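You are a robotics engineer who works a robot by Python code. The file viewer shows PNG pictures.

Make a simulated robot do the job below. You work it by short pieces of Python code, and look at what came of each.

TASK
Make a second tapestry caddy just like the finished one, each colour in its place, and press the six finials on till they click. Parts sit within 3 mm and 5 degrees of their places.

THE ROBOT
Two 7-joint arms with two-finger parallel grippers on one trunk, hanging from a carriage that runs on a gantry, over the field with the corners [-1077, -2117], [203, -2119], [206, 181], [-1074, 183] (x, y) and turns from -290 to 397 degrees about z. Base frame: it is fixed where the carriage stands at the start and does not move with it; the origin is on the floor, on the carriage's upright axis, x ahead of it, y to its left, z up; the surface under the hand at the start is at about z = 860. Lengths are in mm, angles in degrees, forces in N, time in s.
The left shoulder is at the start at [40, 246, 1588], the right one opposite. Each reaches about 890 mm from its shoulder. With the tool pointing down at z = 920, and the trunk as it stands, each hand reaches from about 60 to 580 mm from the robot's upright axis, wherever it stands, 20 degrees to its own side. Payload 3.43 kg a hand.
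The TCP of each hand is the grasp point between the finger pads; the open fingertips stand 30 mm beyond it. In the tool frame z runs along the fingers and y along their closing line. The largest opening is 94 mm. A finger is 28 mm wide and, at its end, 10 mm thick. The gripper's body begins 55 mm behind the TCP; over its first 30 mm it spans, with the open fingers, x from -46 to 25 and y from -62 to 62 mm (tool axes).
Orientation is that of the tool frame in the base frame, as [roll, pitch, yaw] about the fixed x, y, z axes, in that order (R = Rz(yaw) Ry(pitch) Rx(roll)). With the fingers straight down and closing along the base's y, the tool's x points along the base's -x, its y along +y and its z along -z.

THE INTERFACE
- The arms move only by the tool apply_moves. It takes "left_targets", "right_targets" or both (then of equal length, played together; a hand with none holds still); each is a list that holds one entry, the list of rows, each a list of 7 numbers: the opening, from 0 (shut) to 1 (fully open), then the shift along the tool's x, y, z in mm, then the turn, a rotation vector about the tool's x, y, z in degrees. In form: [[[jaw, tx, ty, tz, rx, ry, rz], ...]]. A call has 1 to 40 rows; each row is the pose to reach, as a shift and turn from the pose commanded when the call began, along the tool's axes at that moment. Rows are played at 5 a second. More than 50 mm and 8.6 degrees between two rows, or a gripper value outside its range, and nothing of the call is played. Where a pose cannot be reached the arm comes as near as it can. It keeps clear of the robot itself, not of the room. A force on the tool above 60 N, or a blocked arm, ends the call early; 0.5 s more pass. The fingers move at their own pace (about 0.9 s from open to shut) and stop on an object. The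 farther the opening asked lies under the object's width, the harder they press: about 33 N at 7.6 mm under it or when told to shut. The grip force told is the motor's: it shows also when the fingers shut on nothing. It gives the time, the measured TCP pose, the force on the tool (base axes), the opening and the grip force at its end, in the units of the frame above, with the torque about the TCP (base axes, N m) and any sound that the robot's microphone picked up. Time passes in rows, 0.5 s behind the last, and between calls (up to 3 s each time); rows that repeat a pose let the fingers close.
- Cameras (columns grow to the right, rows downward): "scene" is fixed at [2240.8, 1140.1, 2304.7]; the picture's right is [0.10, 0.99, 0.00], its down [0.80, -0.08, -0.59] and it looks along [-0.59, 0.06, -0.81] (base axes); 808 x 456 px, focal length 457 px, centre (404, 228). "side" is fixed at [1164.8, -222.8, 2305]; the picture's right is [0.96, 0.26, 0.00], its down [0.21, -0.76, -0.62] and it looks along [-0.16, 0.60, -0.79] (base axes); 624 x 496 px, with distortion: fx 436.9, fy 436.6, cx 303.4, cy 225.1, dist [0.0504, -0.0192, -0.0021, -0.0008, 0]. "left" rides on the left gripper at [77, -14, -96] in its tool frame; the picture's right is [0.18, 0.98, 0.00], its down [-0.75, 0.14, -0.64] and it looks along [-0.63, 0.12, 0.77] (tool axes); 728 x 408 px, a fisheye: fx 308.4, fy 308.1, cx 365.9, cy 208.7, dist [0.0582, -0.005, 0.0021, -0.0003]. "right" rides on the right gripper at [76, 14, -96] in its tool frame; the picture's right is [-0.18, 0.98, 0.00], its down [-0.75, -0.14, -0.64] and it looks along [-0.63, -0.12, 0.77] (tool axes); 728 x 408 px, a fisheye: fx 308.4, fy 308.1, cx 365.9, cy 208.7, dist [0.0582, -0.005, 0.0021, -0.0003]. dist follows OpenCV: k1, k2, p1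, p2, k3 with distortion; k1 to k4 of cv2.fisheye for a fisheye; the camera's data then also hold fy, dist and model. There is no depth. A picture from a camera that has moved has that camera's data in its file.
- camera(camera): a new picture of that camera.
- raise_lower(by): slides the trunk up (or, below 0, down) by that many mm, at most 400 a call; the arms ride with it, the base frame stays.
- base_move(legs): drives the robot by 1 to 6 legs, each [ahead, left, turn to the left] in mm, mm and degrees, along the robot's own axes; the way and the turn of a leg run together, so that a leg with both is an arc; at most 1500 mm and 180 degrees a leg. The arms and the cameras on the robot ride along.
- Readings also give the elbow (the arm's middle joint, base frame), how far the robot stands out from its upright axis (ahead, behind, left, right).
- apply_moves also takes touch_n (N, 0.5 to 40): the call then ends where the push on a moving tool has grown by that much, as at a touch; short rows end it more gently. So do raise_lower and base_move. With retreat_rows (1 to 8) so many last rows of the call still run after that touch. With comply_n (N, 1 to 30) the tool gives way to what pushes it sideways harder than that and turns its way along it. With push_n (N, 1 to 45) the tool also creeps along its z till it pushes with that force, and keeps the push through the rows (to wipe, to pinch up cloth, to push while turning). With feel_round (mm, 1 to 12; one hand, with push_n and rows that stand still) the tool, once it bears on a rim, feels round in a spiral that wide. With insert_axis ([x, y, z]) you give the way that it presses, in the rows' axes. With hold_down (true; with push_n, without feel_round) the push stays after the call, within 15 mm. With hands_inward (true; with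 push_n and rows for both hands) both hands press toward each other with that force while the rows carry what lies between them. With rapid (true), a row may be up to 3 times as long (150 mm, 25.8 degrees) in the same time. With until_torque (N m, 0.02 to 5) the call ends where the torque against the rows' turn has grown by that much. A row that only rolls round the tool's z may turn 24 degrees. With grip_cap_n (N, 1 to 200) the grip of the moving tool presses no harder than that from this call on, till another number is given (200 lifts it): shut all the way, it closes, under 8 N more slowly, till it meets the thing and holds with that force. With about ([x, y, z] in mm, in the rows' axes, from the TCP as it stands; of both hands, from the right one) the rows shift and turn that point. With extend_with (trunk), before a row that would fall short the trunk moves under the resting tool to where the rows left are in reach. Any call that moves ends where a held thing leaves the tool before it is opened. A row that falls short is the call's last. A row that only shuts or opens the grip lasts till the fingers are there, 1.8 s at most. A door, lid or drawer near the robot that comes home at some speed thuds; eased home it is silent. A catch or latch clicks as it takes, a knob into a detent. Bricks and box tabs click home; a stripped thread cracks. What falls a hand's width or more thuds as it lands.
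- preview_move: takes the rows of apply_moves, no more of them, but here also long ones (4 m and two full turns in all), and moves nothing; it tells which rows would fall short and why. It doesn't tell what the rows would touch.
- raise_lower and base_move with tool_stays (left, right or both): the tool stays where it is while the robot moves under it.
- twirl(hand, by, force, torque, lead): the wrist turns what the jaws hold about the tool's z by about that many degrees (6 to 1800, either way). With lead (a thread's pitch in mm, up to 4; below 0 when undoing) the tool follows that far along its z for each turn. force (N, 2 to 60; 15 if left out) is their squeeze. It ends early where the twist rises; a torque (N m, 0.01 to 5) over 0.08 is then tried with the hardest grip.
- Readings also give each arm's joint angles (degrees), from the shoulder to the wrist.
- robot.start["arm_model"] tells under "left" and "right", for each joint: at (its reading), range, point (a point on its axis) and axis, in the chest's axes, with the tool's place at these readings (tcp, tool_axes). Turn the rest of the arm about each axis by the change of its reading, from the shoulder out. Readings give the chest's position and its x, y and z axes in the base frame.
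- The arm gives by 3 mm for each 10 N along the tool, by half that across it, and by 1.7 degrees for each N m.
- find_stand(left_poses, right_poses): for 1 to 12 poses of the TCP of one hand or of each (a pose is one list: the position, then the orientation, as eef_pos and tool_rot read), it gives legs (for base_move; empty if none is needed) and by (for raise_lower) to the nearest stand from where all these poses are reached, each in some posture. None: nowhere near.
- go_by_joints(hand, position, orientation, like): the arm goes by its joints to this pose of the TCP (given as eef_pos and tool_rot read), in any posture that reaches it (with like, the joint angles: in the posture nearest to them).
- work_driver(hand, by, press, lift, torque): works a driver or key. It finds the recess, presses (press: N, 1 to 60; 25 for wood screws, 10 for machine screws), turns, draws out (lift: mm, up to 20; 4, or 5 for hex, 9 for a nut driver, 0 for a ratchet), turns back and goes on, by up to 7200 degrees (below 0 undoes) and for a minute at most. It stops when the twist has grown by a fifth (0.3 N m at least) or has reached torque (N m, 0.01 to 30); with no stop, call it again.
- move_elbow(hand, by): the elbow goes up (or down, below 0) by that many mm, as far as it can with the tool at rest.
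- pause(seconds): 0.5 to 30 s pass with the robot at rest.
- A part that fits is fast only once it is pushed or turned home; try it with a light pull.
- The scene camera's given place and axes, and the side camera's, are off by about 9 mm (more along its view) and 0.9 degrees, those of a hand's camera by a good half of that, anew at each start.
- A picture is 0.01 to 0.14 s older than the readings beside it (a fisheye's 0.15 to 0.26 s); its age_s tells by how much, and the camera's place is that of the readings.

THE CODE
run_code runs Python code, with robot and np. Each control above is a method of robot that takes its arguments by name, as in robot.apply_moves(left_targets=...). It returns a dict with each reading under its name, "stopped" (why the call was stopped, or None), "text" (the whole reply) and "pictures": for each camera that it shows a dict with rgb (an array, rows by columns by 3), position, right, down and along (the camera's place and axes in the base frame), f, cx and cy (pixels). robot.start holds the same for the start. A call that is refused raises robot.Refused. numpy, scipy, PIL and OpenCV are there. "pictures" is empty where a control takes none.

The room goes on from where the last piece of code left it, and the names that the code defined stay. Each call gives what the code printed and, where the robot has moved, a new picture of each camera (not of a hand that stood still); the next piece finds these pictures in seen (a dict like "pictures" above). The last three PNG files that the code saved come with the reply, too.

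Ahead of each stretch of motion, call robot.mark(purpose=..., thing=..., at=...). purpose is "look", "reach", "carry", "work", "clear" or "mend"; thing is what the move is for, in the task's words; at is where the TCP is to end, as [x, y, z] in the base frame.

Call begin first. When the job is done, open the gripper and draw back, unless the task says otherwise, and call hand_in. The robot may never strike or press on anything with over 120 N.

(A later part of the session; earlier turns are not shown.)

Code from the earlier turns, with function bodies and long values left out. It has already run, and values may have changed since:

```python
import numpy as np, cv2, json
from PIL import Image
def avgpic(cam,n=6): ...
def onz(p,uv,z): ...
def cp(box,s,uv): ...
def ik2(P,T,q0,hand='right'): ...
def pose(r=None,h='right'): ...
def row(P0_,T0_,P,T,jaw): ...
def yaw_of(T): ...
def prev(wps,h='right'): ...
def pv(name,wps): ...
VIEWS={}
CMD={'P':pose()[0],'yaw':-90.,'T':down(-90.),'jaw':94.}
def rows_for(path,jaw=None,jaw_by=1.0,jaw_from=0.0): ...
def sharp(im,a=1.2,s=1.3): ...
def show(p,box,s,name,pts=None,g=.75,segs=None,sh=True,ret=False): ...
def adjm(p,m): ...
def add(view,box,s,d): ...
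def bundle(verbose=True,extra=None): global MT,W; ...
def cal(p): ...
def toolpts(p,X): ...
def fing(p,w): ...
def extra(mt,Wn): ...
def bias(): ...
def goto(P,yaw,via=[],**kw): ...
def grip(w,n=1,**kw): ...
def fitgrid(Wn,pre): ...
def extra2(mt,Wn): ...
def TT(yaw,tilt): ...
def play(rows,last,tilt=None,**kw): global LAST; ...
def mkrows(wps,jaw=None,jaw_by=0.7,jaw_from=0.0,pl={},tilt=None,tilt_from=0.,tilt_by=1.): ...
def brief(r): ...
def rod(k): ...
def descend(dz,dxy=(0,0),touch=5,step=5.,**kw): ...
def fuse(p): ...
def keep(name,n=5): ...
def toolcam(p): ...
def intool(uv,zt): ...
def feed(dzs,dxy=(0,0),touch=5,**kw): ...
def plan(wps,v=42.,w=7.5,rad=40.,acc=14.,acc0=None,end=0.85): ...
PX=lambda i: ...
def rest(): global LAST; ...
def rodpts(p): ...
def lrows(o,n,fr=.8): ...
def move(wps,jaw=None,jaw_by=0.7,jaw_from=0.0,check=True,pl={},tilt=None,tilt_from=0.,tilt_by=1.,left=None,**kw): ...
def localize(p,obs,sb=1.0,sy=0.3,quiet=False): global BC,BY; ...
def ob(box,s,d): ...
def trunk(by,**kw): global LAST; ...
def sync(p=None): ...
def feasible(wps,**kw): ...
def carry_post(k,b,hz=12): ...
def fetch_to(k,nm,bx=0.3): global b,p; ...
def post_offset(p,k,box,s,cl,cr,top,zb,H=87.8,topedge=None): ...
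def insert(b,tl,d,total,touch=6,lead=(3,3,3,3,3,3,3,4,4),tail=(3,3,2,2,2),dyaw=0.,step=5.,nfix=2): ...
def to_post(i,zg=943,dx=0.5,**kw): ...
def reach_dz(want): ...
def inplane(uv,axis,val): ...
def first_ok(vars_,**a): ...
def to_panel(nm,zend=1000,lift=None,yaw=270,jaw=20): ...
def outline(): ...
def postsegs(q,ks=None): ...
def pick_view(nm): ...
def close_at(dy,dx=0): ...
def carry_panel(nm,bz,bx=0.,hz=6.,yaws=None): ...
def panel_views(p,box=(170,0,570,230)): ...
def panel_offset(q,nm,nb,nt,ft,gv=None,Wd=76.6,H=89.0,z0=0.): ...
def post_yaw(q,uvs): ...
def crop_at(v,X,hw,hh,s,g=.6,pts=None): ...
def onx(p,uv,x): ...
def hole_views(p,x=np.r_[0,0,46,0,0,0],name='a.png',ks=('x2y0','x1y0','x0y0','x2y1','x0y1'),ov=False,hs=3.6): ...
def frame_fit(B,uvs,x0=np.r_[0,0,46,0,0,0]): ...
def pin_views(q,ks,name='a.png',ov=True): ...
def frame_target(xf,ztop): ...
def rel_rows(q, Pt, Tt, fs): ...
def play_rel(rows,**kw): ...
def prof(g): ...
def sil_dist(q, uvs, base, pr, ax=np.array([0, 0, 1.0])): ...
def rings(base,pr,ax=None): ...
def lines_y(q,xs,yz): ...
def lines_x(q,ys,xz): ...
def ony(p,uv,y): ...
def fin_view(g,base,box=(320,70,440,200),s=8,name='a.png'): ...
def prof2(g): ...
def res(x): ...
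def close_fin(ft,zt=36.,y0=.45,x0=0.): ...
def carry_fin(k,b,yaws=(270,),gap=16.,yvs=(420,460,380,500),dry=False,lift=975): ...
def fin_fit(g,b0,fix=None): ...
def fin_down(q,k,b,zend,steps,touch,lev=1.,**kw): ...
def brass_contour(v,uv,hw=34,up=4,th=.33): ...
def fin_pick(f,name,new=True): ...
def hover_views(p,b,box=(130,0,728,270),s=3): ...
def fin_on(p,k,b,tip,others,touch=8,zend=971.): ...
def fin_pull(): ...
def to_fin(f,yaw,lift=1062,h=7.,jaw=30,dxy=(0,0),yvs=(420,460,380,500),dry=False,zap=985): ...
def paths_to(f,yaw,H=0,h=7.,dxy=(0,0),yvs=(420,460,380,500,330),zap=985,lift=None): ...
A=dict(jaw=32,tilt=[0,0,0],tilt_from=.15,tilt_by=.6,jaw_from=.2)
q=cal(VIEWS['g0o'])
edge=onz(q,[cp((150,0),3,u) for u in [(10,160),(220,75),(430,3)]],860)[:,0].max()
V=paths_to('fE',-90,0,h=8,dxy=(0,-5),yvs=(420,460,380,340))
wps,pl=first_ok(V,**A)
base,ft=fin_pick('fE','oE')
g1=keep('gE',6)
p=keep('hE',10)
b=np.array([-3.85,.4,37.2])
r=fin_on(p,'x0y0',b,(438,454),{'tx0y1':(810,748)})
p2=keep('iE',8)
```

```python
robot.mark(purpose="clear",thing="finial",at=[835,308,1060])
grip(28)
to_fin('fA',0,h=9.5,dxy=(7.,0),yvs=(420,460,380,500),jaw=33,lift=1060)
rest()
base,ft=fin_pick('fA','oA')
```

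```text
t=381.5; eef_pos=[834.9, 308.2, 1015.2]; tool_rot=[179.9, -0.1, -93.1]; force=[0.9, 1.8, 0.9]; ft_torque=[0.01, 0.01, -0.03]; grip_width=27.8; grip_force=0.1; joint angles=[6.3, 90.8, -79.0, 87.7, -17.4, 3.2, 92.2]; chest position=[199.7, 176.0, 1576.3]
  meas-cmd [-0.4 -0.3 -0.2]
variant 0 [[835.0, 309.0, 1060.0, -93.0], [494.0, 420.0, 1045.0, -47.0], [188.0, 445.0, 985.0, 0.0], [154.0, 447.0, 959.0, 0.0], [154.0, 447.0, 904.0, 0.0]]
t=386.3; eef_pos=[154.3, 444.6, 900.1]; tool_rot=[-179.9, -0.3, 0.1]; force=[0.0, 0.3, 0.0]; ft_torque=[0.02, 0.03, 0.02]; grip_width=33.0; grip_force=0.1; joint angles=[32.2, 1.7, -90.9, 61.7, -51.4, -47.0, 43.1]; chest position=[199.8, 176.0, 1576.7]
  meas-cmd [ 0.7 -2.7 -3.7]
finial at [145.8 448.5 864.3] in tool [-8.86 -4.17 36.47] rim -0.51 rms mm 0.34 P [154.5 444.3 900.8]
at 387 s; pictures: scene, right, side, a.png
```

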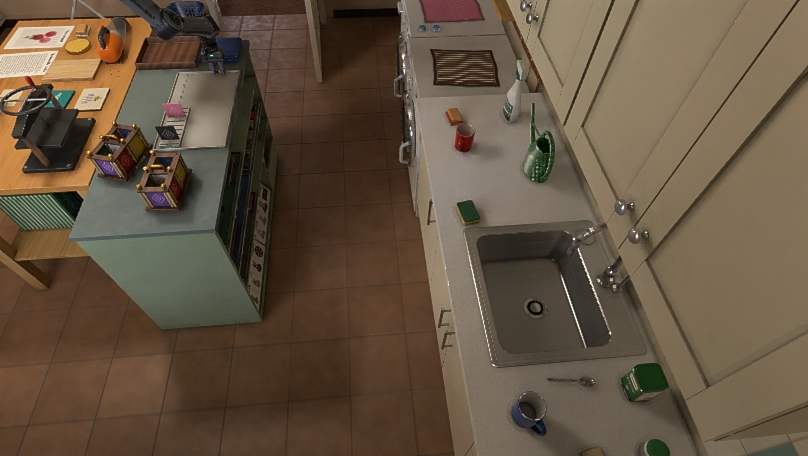

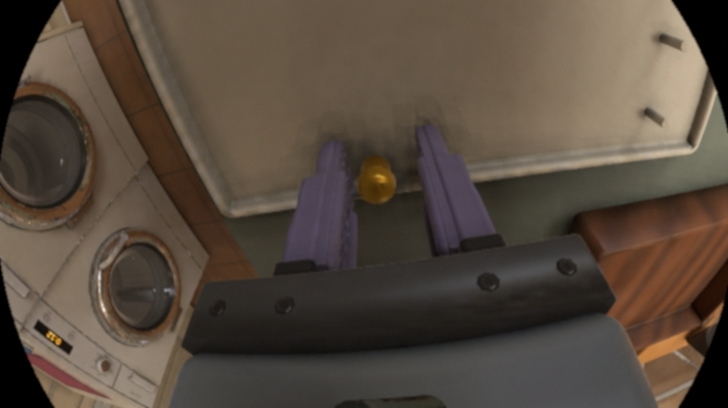

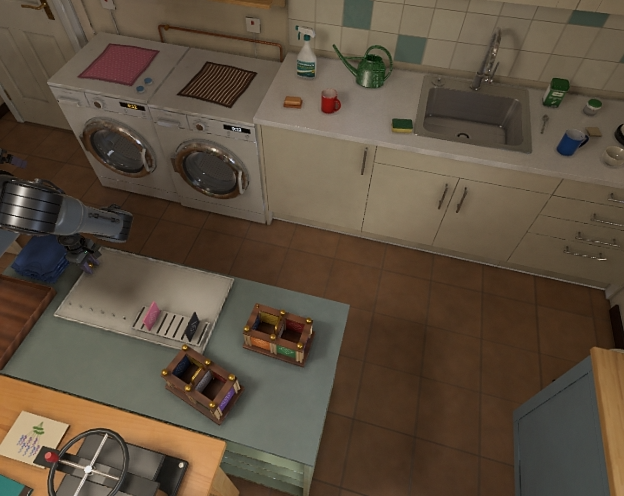

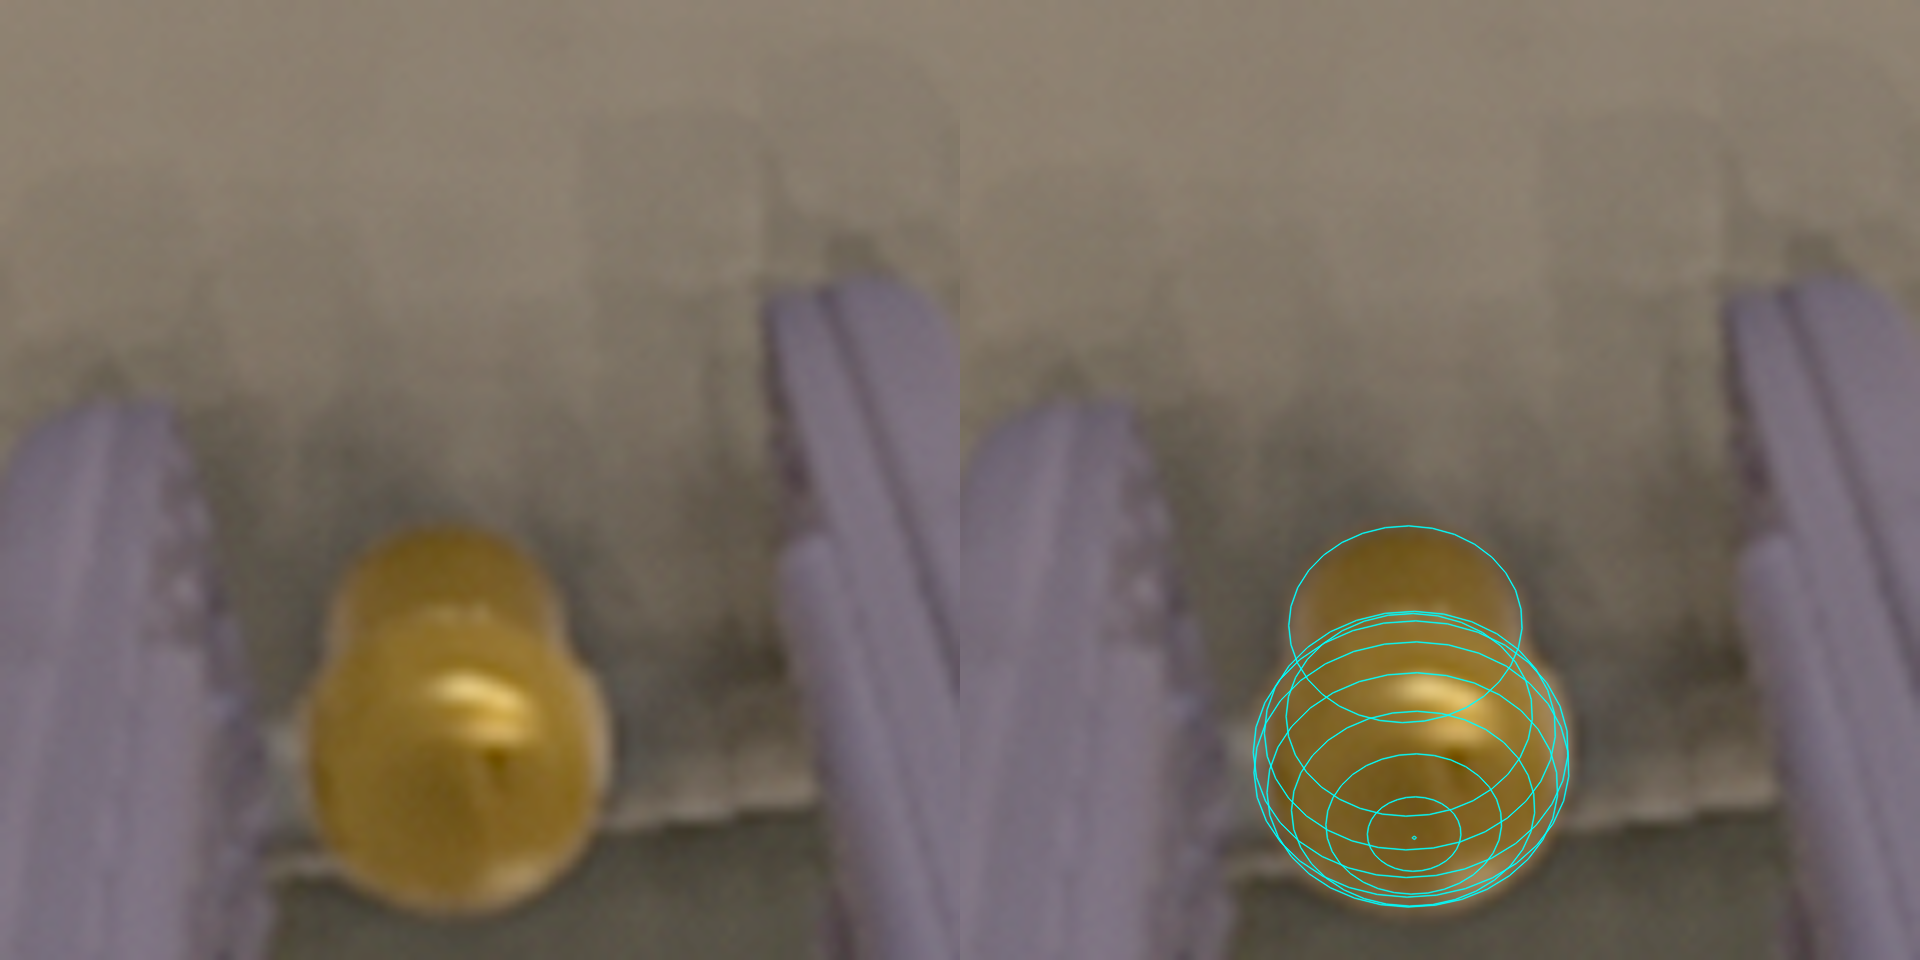

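```python
d=np.array([ft[0]+7.5,ft[1]-.45,ft[2]-38.]);Pn=CMD['P']+CMD['T']@d
play([row(CMD['P'],CMD['T'],Pn,CMD['T'],28)]*2,np.r_[Pn,CMD['yaw']])
P,T=pose();f2=T.T@(base-P);print('now in tool',f2.round(2))
base,ft=fin_pick('fA','oA2')
if abs(ft[1]-.45)<.7: grip(0,2)
else: close_fin(ft,zt=ft[2],x0=ft[0])
g1=keep('gA',6);b=g1['T'].T@(base-g1['P']);print('foot in tool',b.round(2));b[1]=.4
fin_view(g1,base,box=(320,90,440,210),name='c.png')
carry_fin('x0y1',b,yaws=(360,270),yvs=(440,470,410),lift=975)
rest()
p=keep('hA',10)
hover_views(p,b,box=(130,0,728,270))
```

```text
t=387.5; eef_pos=[153.6, 449.6, 902.6]; tool_rot=[-179.9, -0.2, 0.1]; force=[-0.5, 1.1, 0.2]; ft_torque=[-0.01, -0.03, 0.01]; grip_width=28.0; grip_force=0.0; joint angles=[32.5, 1.3, -90.4, 61.1, -51.7, -46.8, 43.0]; chest position=[199.8, 176.0, 1576.7]
  meas-cmd [ 1.4 -2.3 -2.7]
now in tool [-7.93  1.13 38.27]
finial at [145.3 447.9 864.3] in tool [-7.2   0.69 38.42] rim -0.45 rms mm 0.36 P [152.4 448.5 902.8]
t=388.5; eef_pos=[153.5, 449.7, 902.6]; tool_rot=[-179.9, -0.2, 0.1]; force=[0.1, 0.1, -0.1]; ft_torque=[0.03, -0.03, -0.01]; grip_width=16.8; grip_force=32.6; joint angles=[32.5, 1.3, -90.5, 61.1, -51.7, -46.8, 43.0]; chest position=[199.8, 176.0, 1576.7]
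  meas-cmd [ 1.3 -2.2 -2.7]
foot in tool [-7.1   0.75 38.42]
variant 0 [[152.0, 452.0, 975.0, 0.0], [500.0, 440.0, 1044.0, -2.0], [777.0, 410.0, 1054.0, -3.0], [847.0, 402.0, 1052.0, -3.0], [847.0, 402.0, 1040.0, -3.0]]
t=393.4; eef_pos=[846.7, 401.7, 1040.2]; tool_rot=[-179.8, -0.4, -2.8]; force=[0.3, 0.6, -0.7]; ft_torque=[0.01, -0.01, 0.03]; grip_width=16.8; grip_force=32.9; joint angles=[20.4, 87.3, -75.1, 82.0, -35.2, 3.5, -0.9]; chest position=[199.8, 176.0, 1576.6]
  meas-cmd [-0.4 -0.2 -0.2]
at 394 s; pictures: scene, right, side, c.png, a.png, b.png
```

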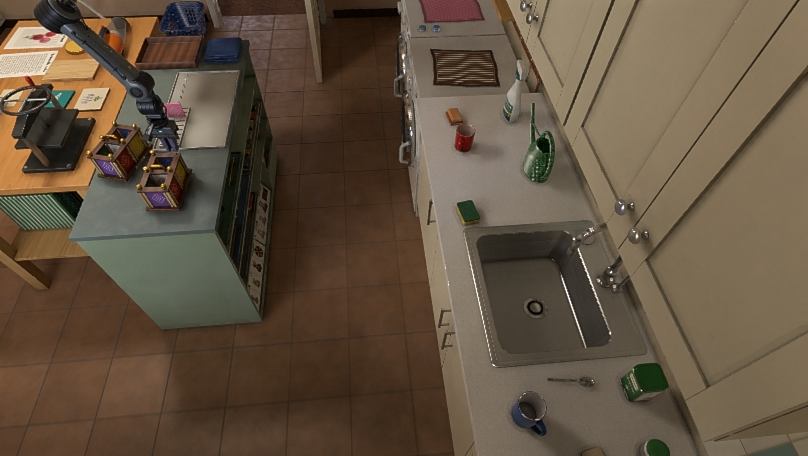

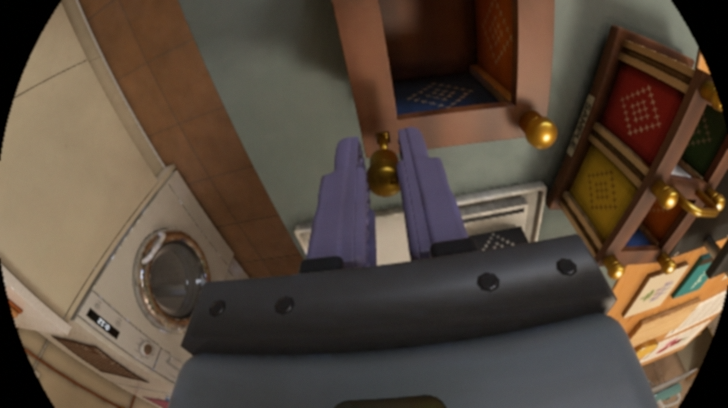

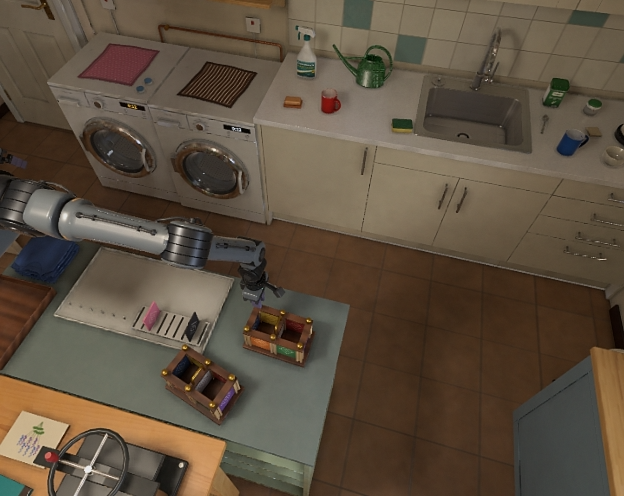

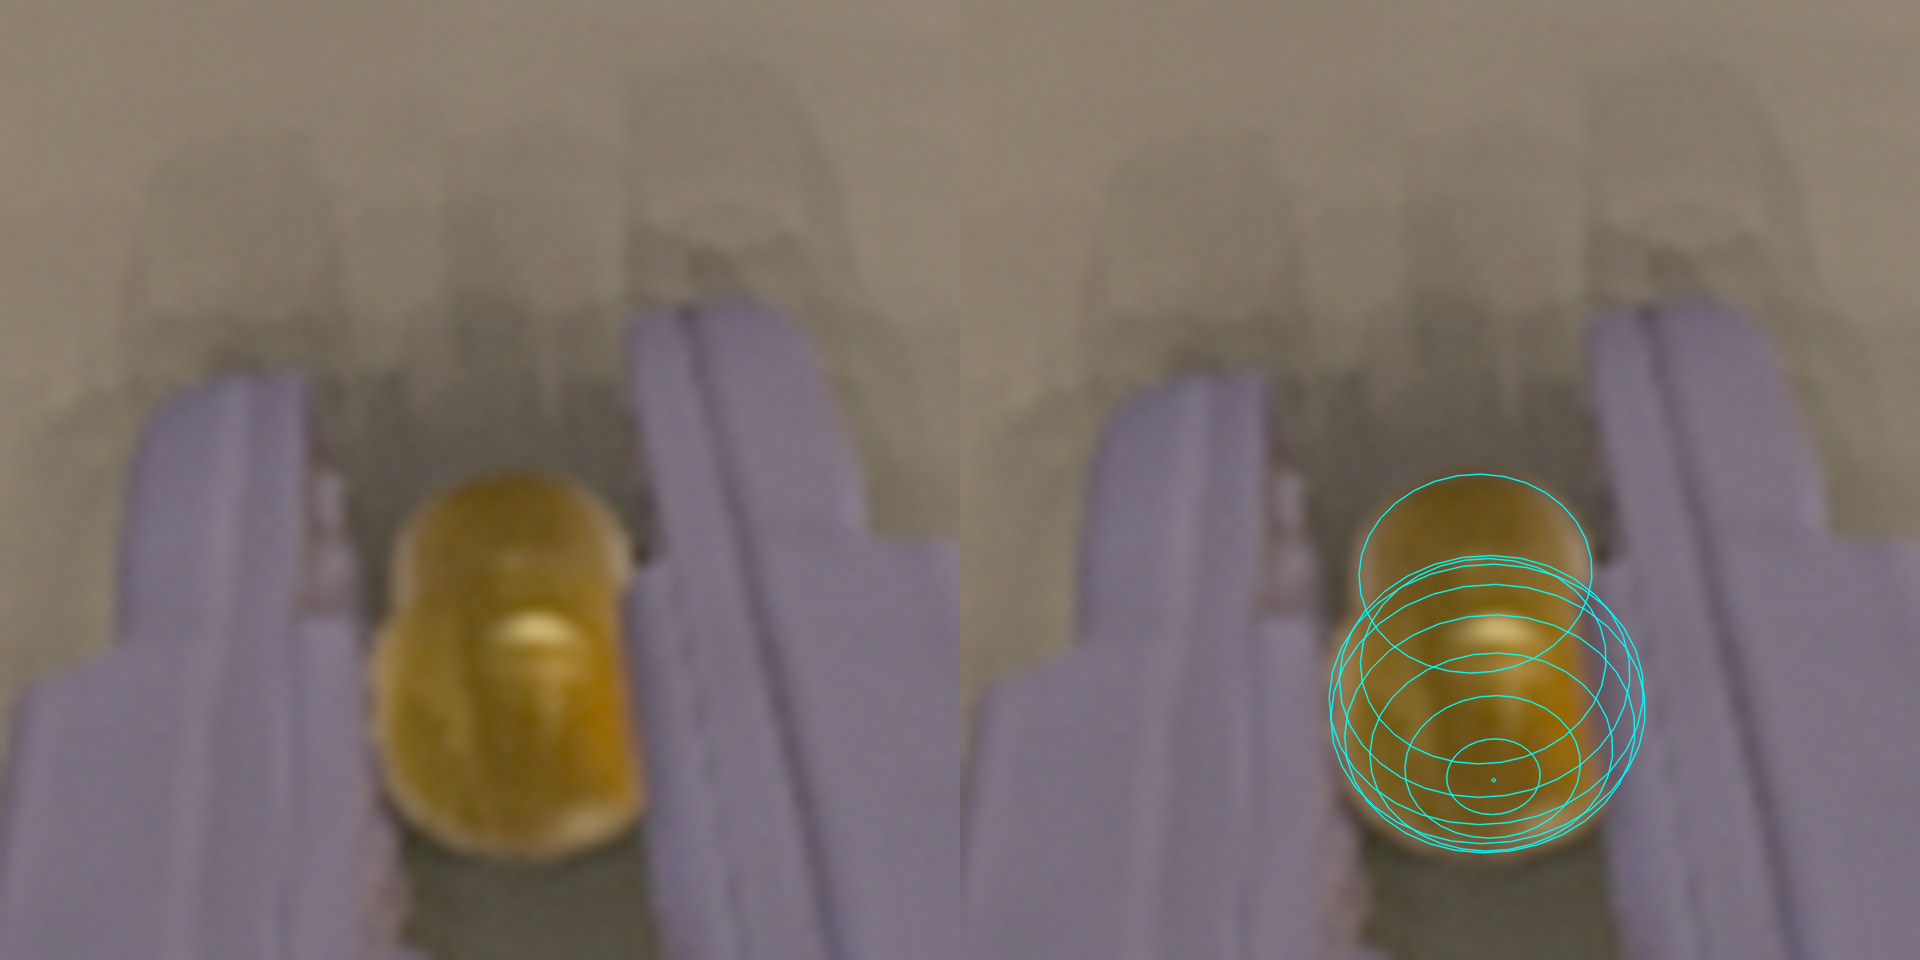

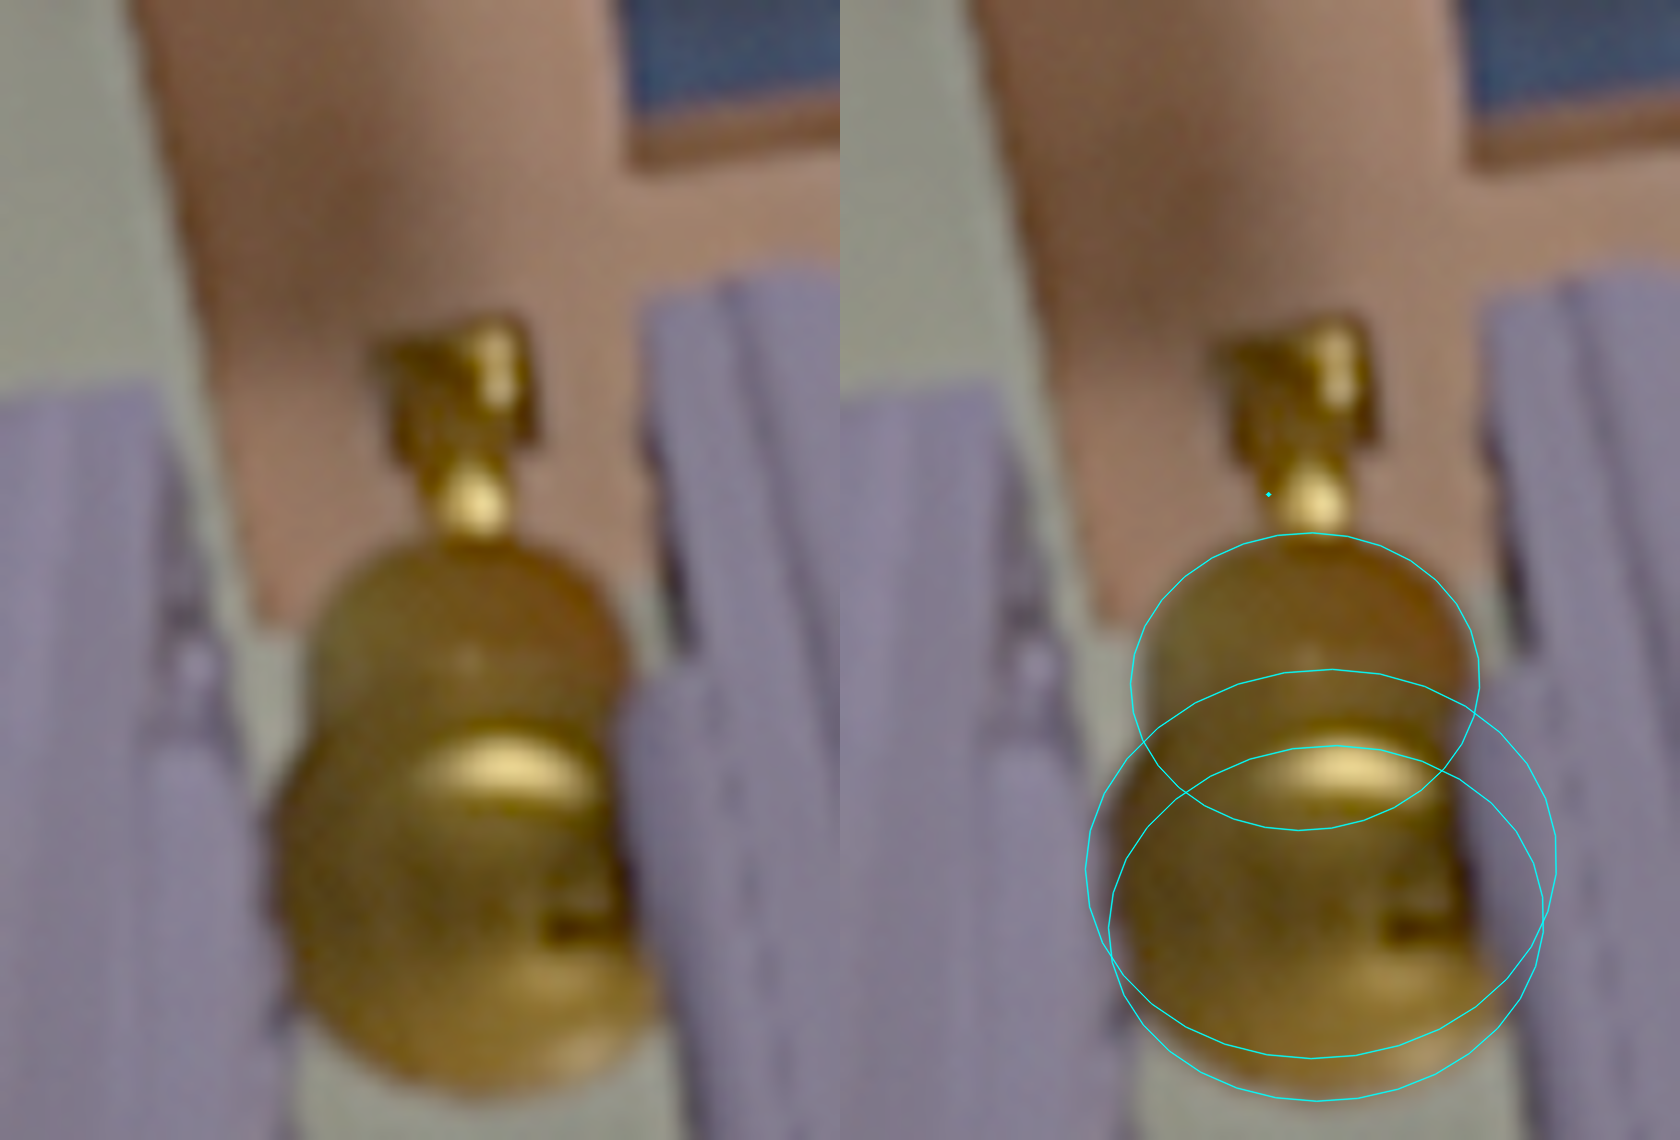

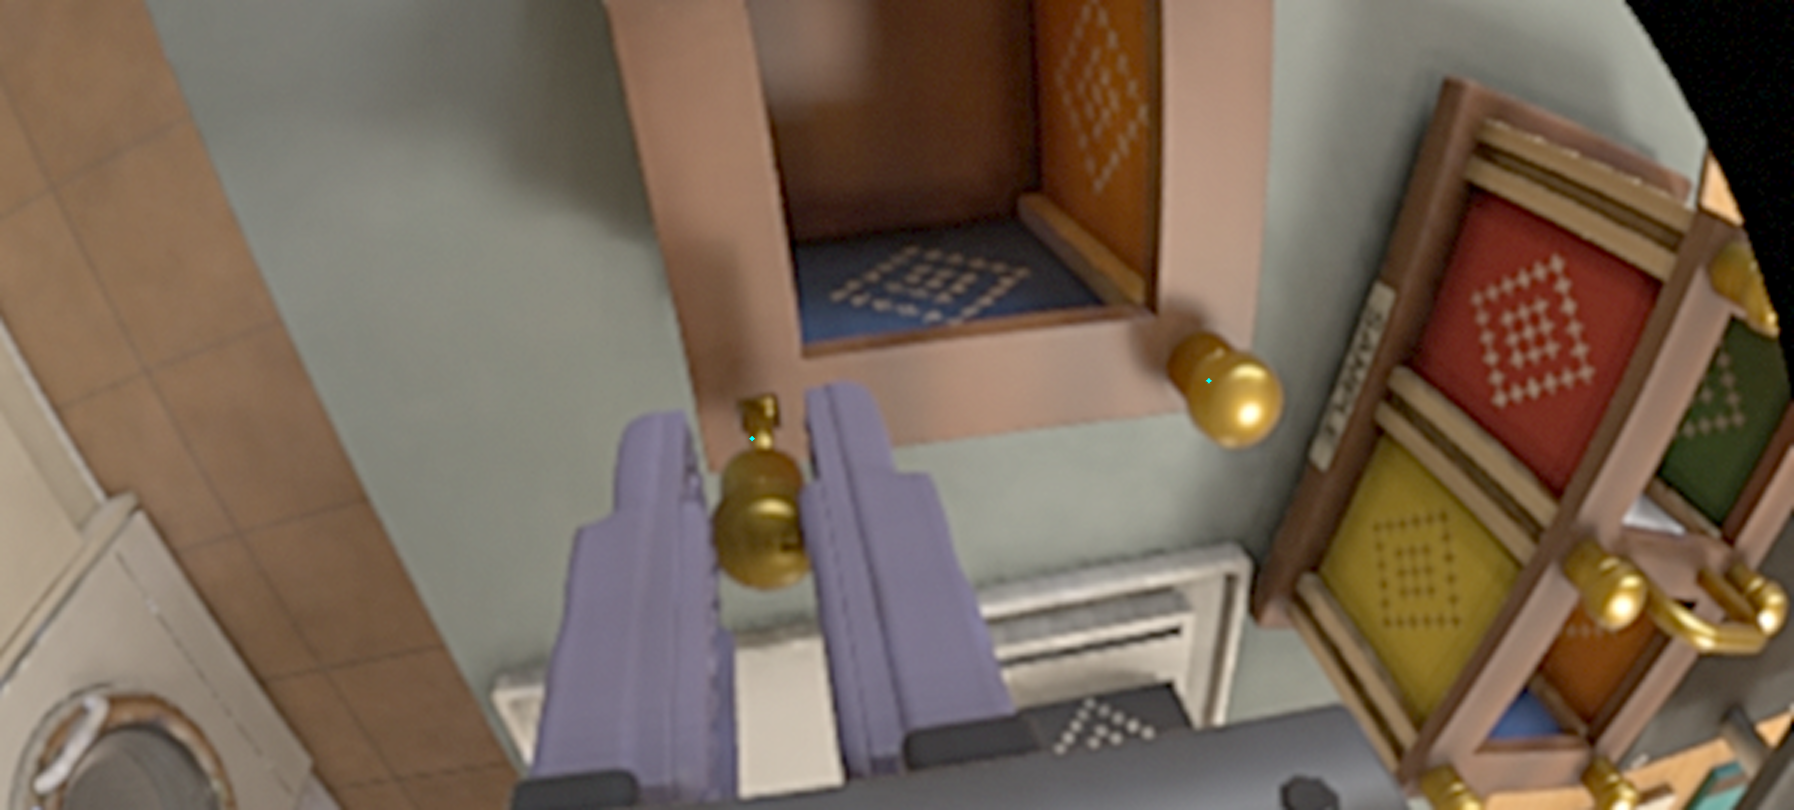

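```python
b=np.array([-7.15,.45,38.4])
r=fin_on(p,'x0y1',b,(469,500),{})
if 'snap' in r['text'] or 'click' in r['text']:
    sync();fin_pull()
else: rest()
p2=keep('iA',8);hover_views(p2,b)
```

```text
pose fix [ 0.01  0.02 -0.    0.   -0.   -0.  ] base shift [-0.67 -1.68  0.06] -> [926.8 350.5] -2.99 resid px [-0. -0.]
pin seen - model [-0.01 -0.02]
foot off [ 0.85  0.71 15.69]
t=396.8; eef_pos=[847.3, 400.8, 1014.7]; tool_rot=[179.9, 0.0, -2.8]; force=[2.3, 1.9, -0.5]; ft_torque=[0.06, -0.07, 0.0]; grip_width=16.8; grip_force=32.9; joint angles=[19.6, 83.4, -75.4, 77.4, -34.3, 4.1, -2.1]; chest position=[199.9, 176.2, 1576.5]
  >> stopped in row 12 (right hand): the force on the tool changed by as much as was asked; the commanded pose now lies on the row's line, as far along as the tool got ['heard: snap', "stopped in row 12 (right hand): the force on the tool changed by as much as was asked; the commanded pose now lies on the row's line, as far along as the tool got"]
  (command reset to the measured place; was off by [ 1.1 -0.4  5. ] )
foot now [  0.9   0.5 976.3]
t=397.5; eef_pos=[845.8, 399.2, 1015.1]; tool_rot=[179.8, 0.0, -2.8]; force=[2.5, 1.8, -5.5]; ft_torque=[0.1, -0.11, 0.04]; grip_width=16.8; grip_force=32.7; joint angles=[19.6, 83.5, -75.4, 77.6, -34.3, 4.0, -2.1]; chest position=[199.7, 176.1, 1576.5]
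  meas-cmd [-1.5 -1.6 -1. ]
rose 0.4 pull [2.49, 1.64, -5.14]
at 398 s; pictures: scene, right, side, a.png, b.png
```

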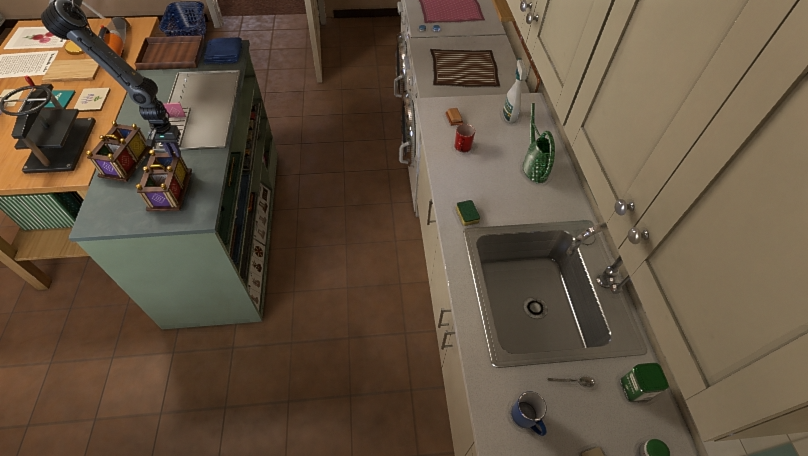

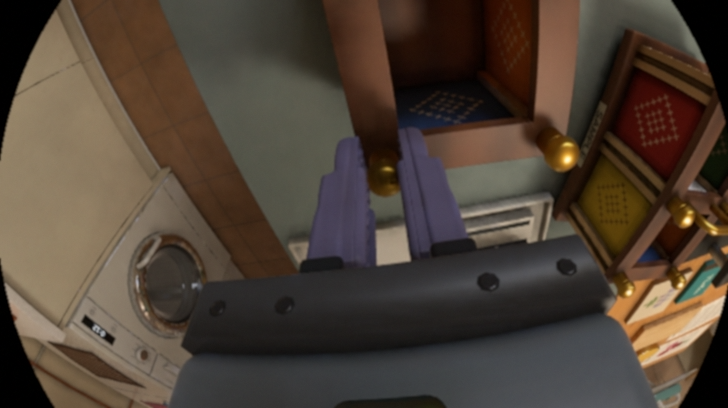

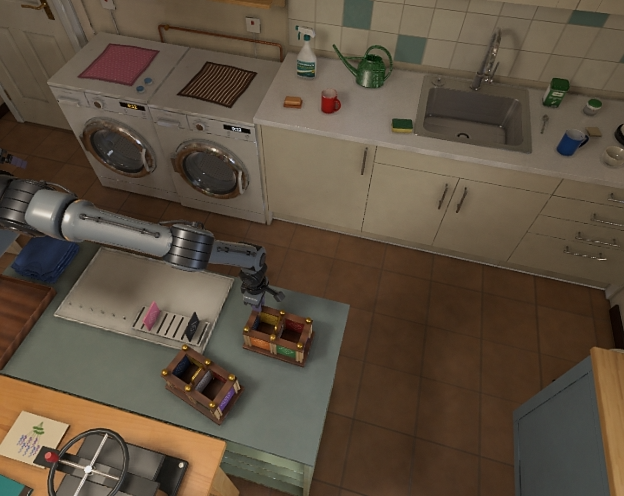

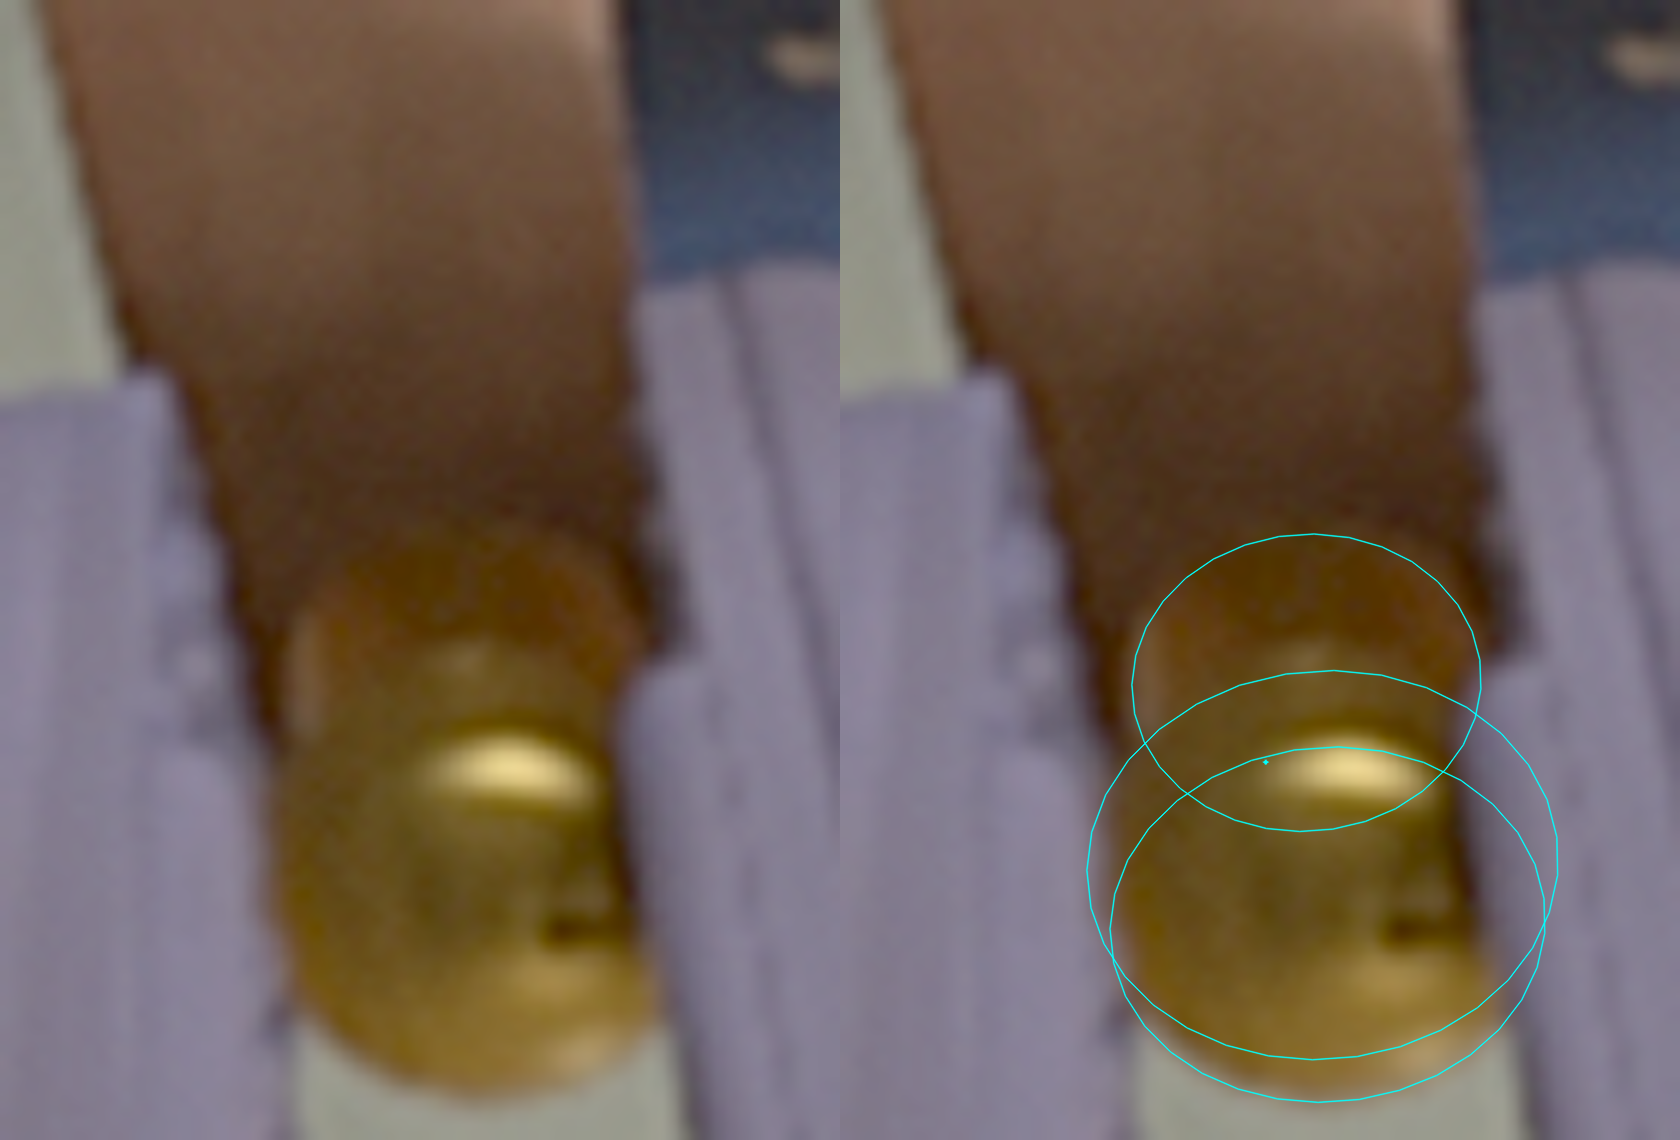

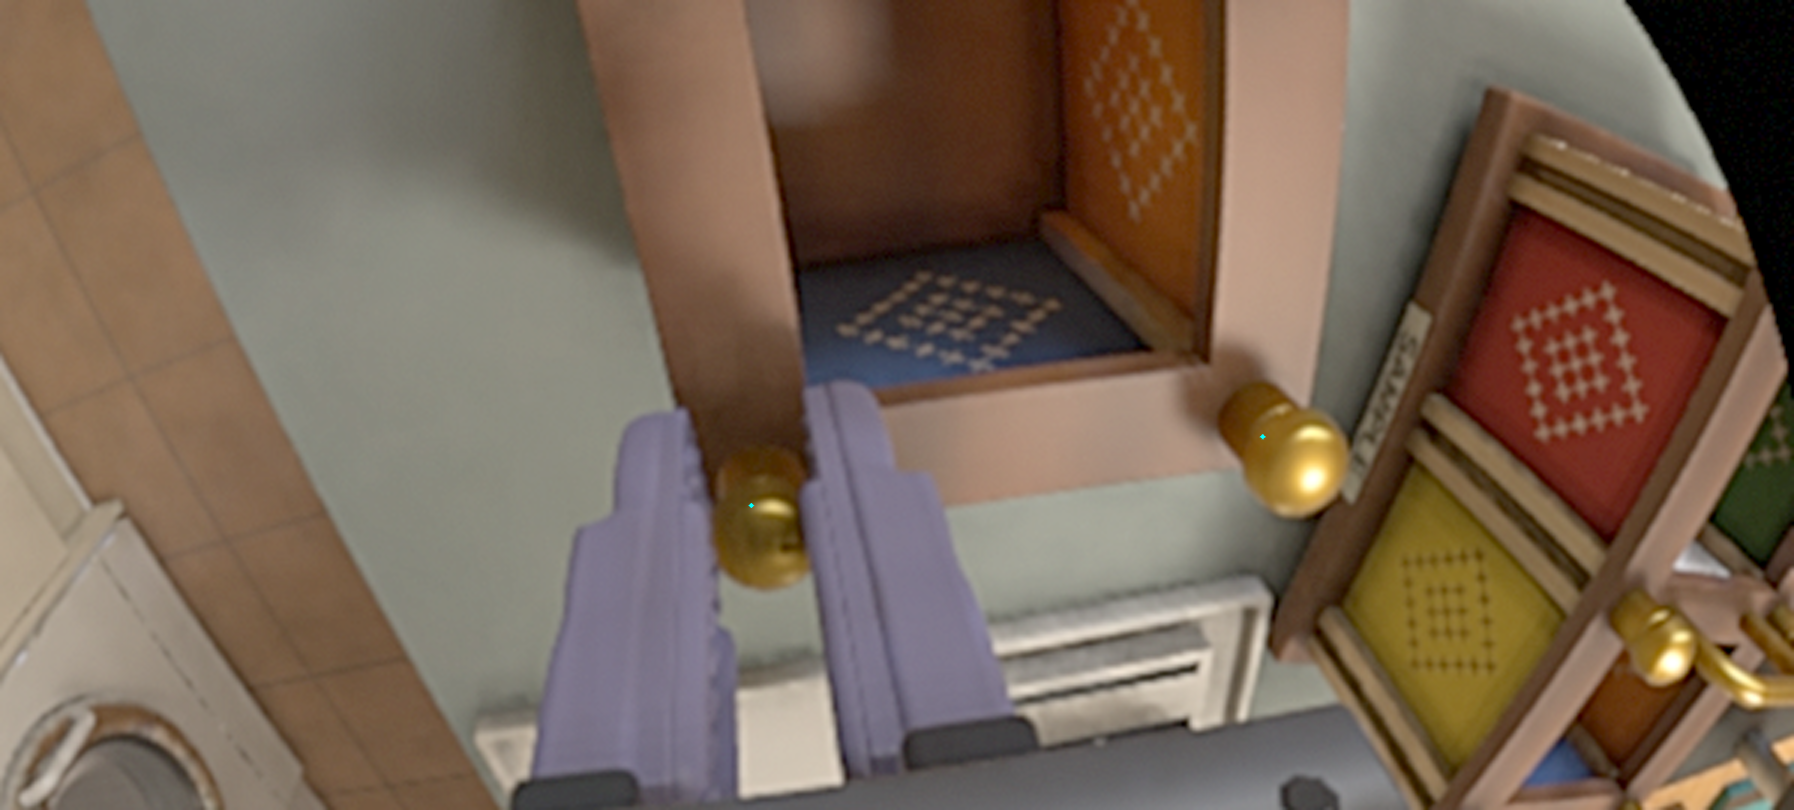

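```python
robot.mark(purpose="clear",thing="finished caddy",at=[846,440,1170])
grip(30)
c=CMD['P'].copy()
move([(c[0],c[1],1065,CMD['yaw']),(846,440,1170,CMD['yaw'])],jaw=60,jaw_from=.3,jaw_by=.9,pl=dict(v=40,rad=[20],acc=9,acc0=12))
rest()
p=keep('end',10)
show(p,(200,0,728,260),3,'a.png',g=.6)
sd=avgpic('side',12);sc=avgpic('scene',12)
a=show(sd,(150,285,330,435),6,'',g=.7,ret=True);b_=show(sc,(75,105,225,225),6,'',g=.7,ret=True)
Image.fromarray(a).save('b.png');Image.fromarray(b_).save('c.png')
```

```text
t=398.7; eef_pos=[845.8, 399.0, 1015.1]; tool_rot=[180.0, 0.0, -2.8]; force=[-0.3, -0.4, -0.1]; ft_torque=[-0.02, 0.03, 0.01]; grip_width=30.0; grip_force=0.1; joint angles=[19.5, 83.5, -75.4, 77.6, -34.2, 4.0, -2.1]; chest position=[199.7, 176.0, 1576.5]
  meas-cmd [-1.5 -1.8 -1. ]
t=400.7; eef_pos=[846.5, 439.6, 1170.2]; tool_rot=[179.9, -0.1, -2.8]; force=[0.3, 0.1, 0.0]; ft_torque=[-0.02, 0.01, -0.01]; grip_width=60.1; grip_force=0.0; joint angles=[26.3, 99.3, -64.0, 94.1, -52.3, 5.9, 1.8]; chest position=[199.8, 176.0, 1576.5]
  meas-cmd [ 0.5 -0.4  0.2]
at 401 s; pictures: scene, right, side, a.png, b.png, c.png
```

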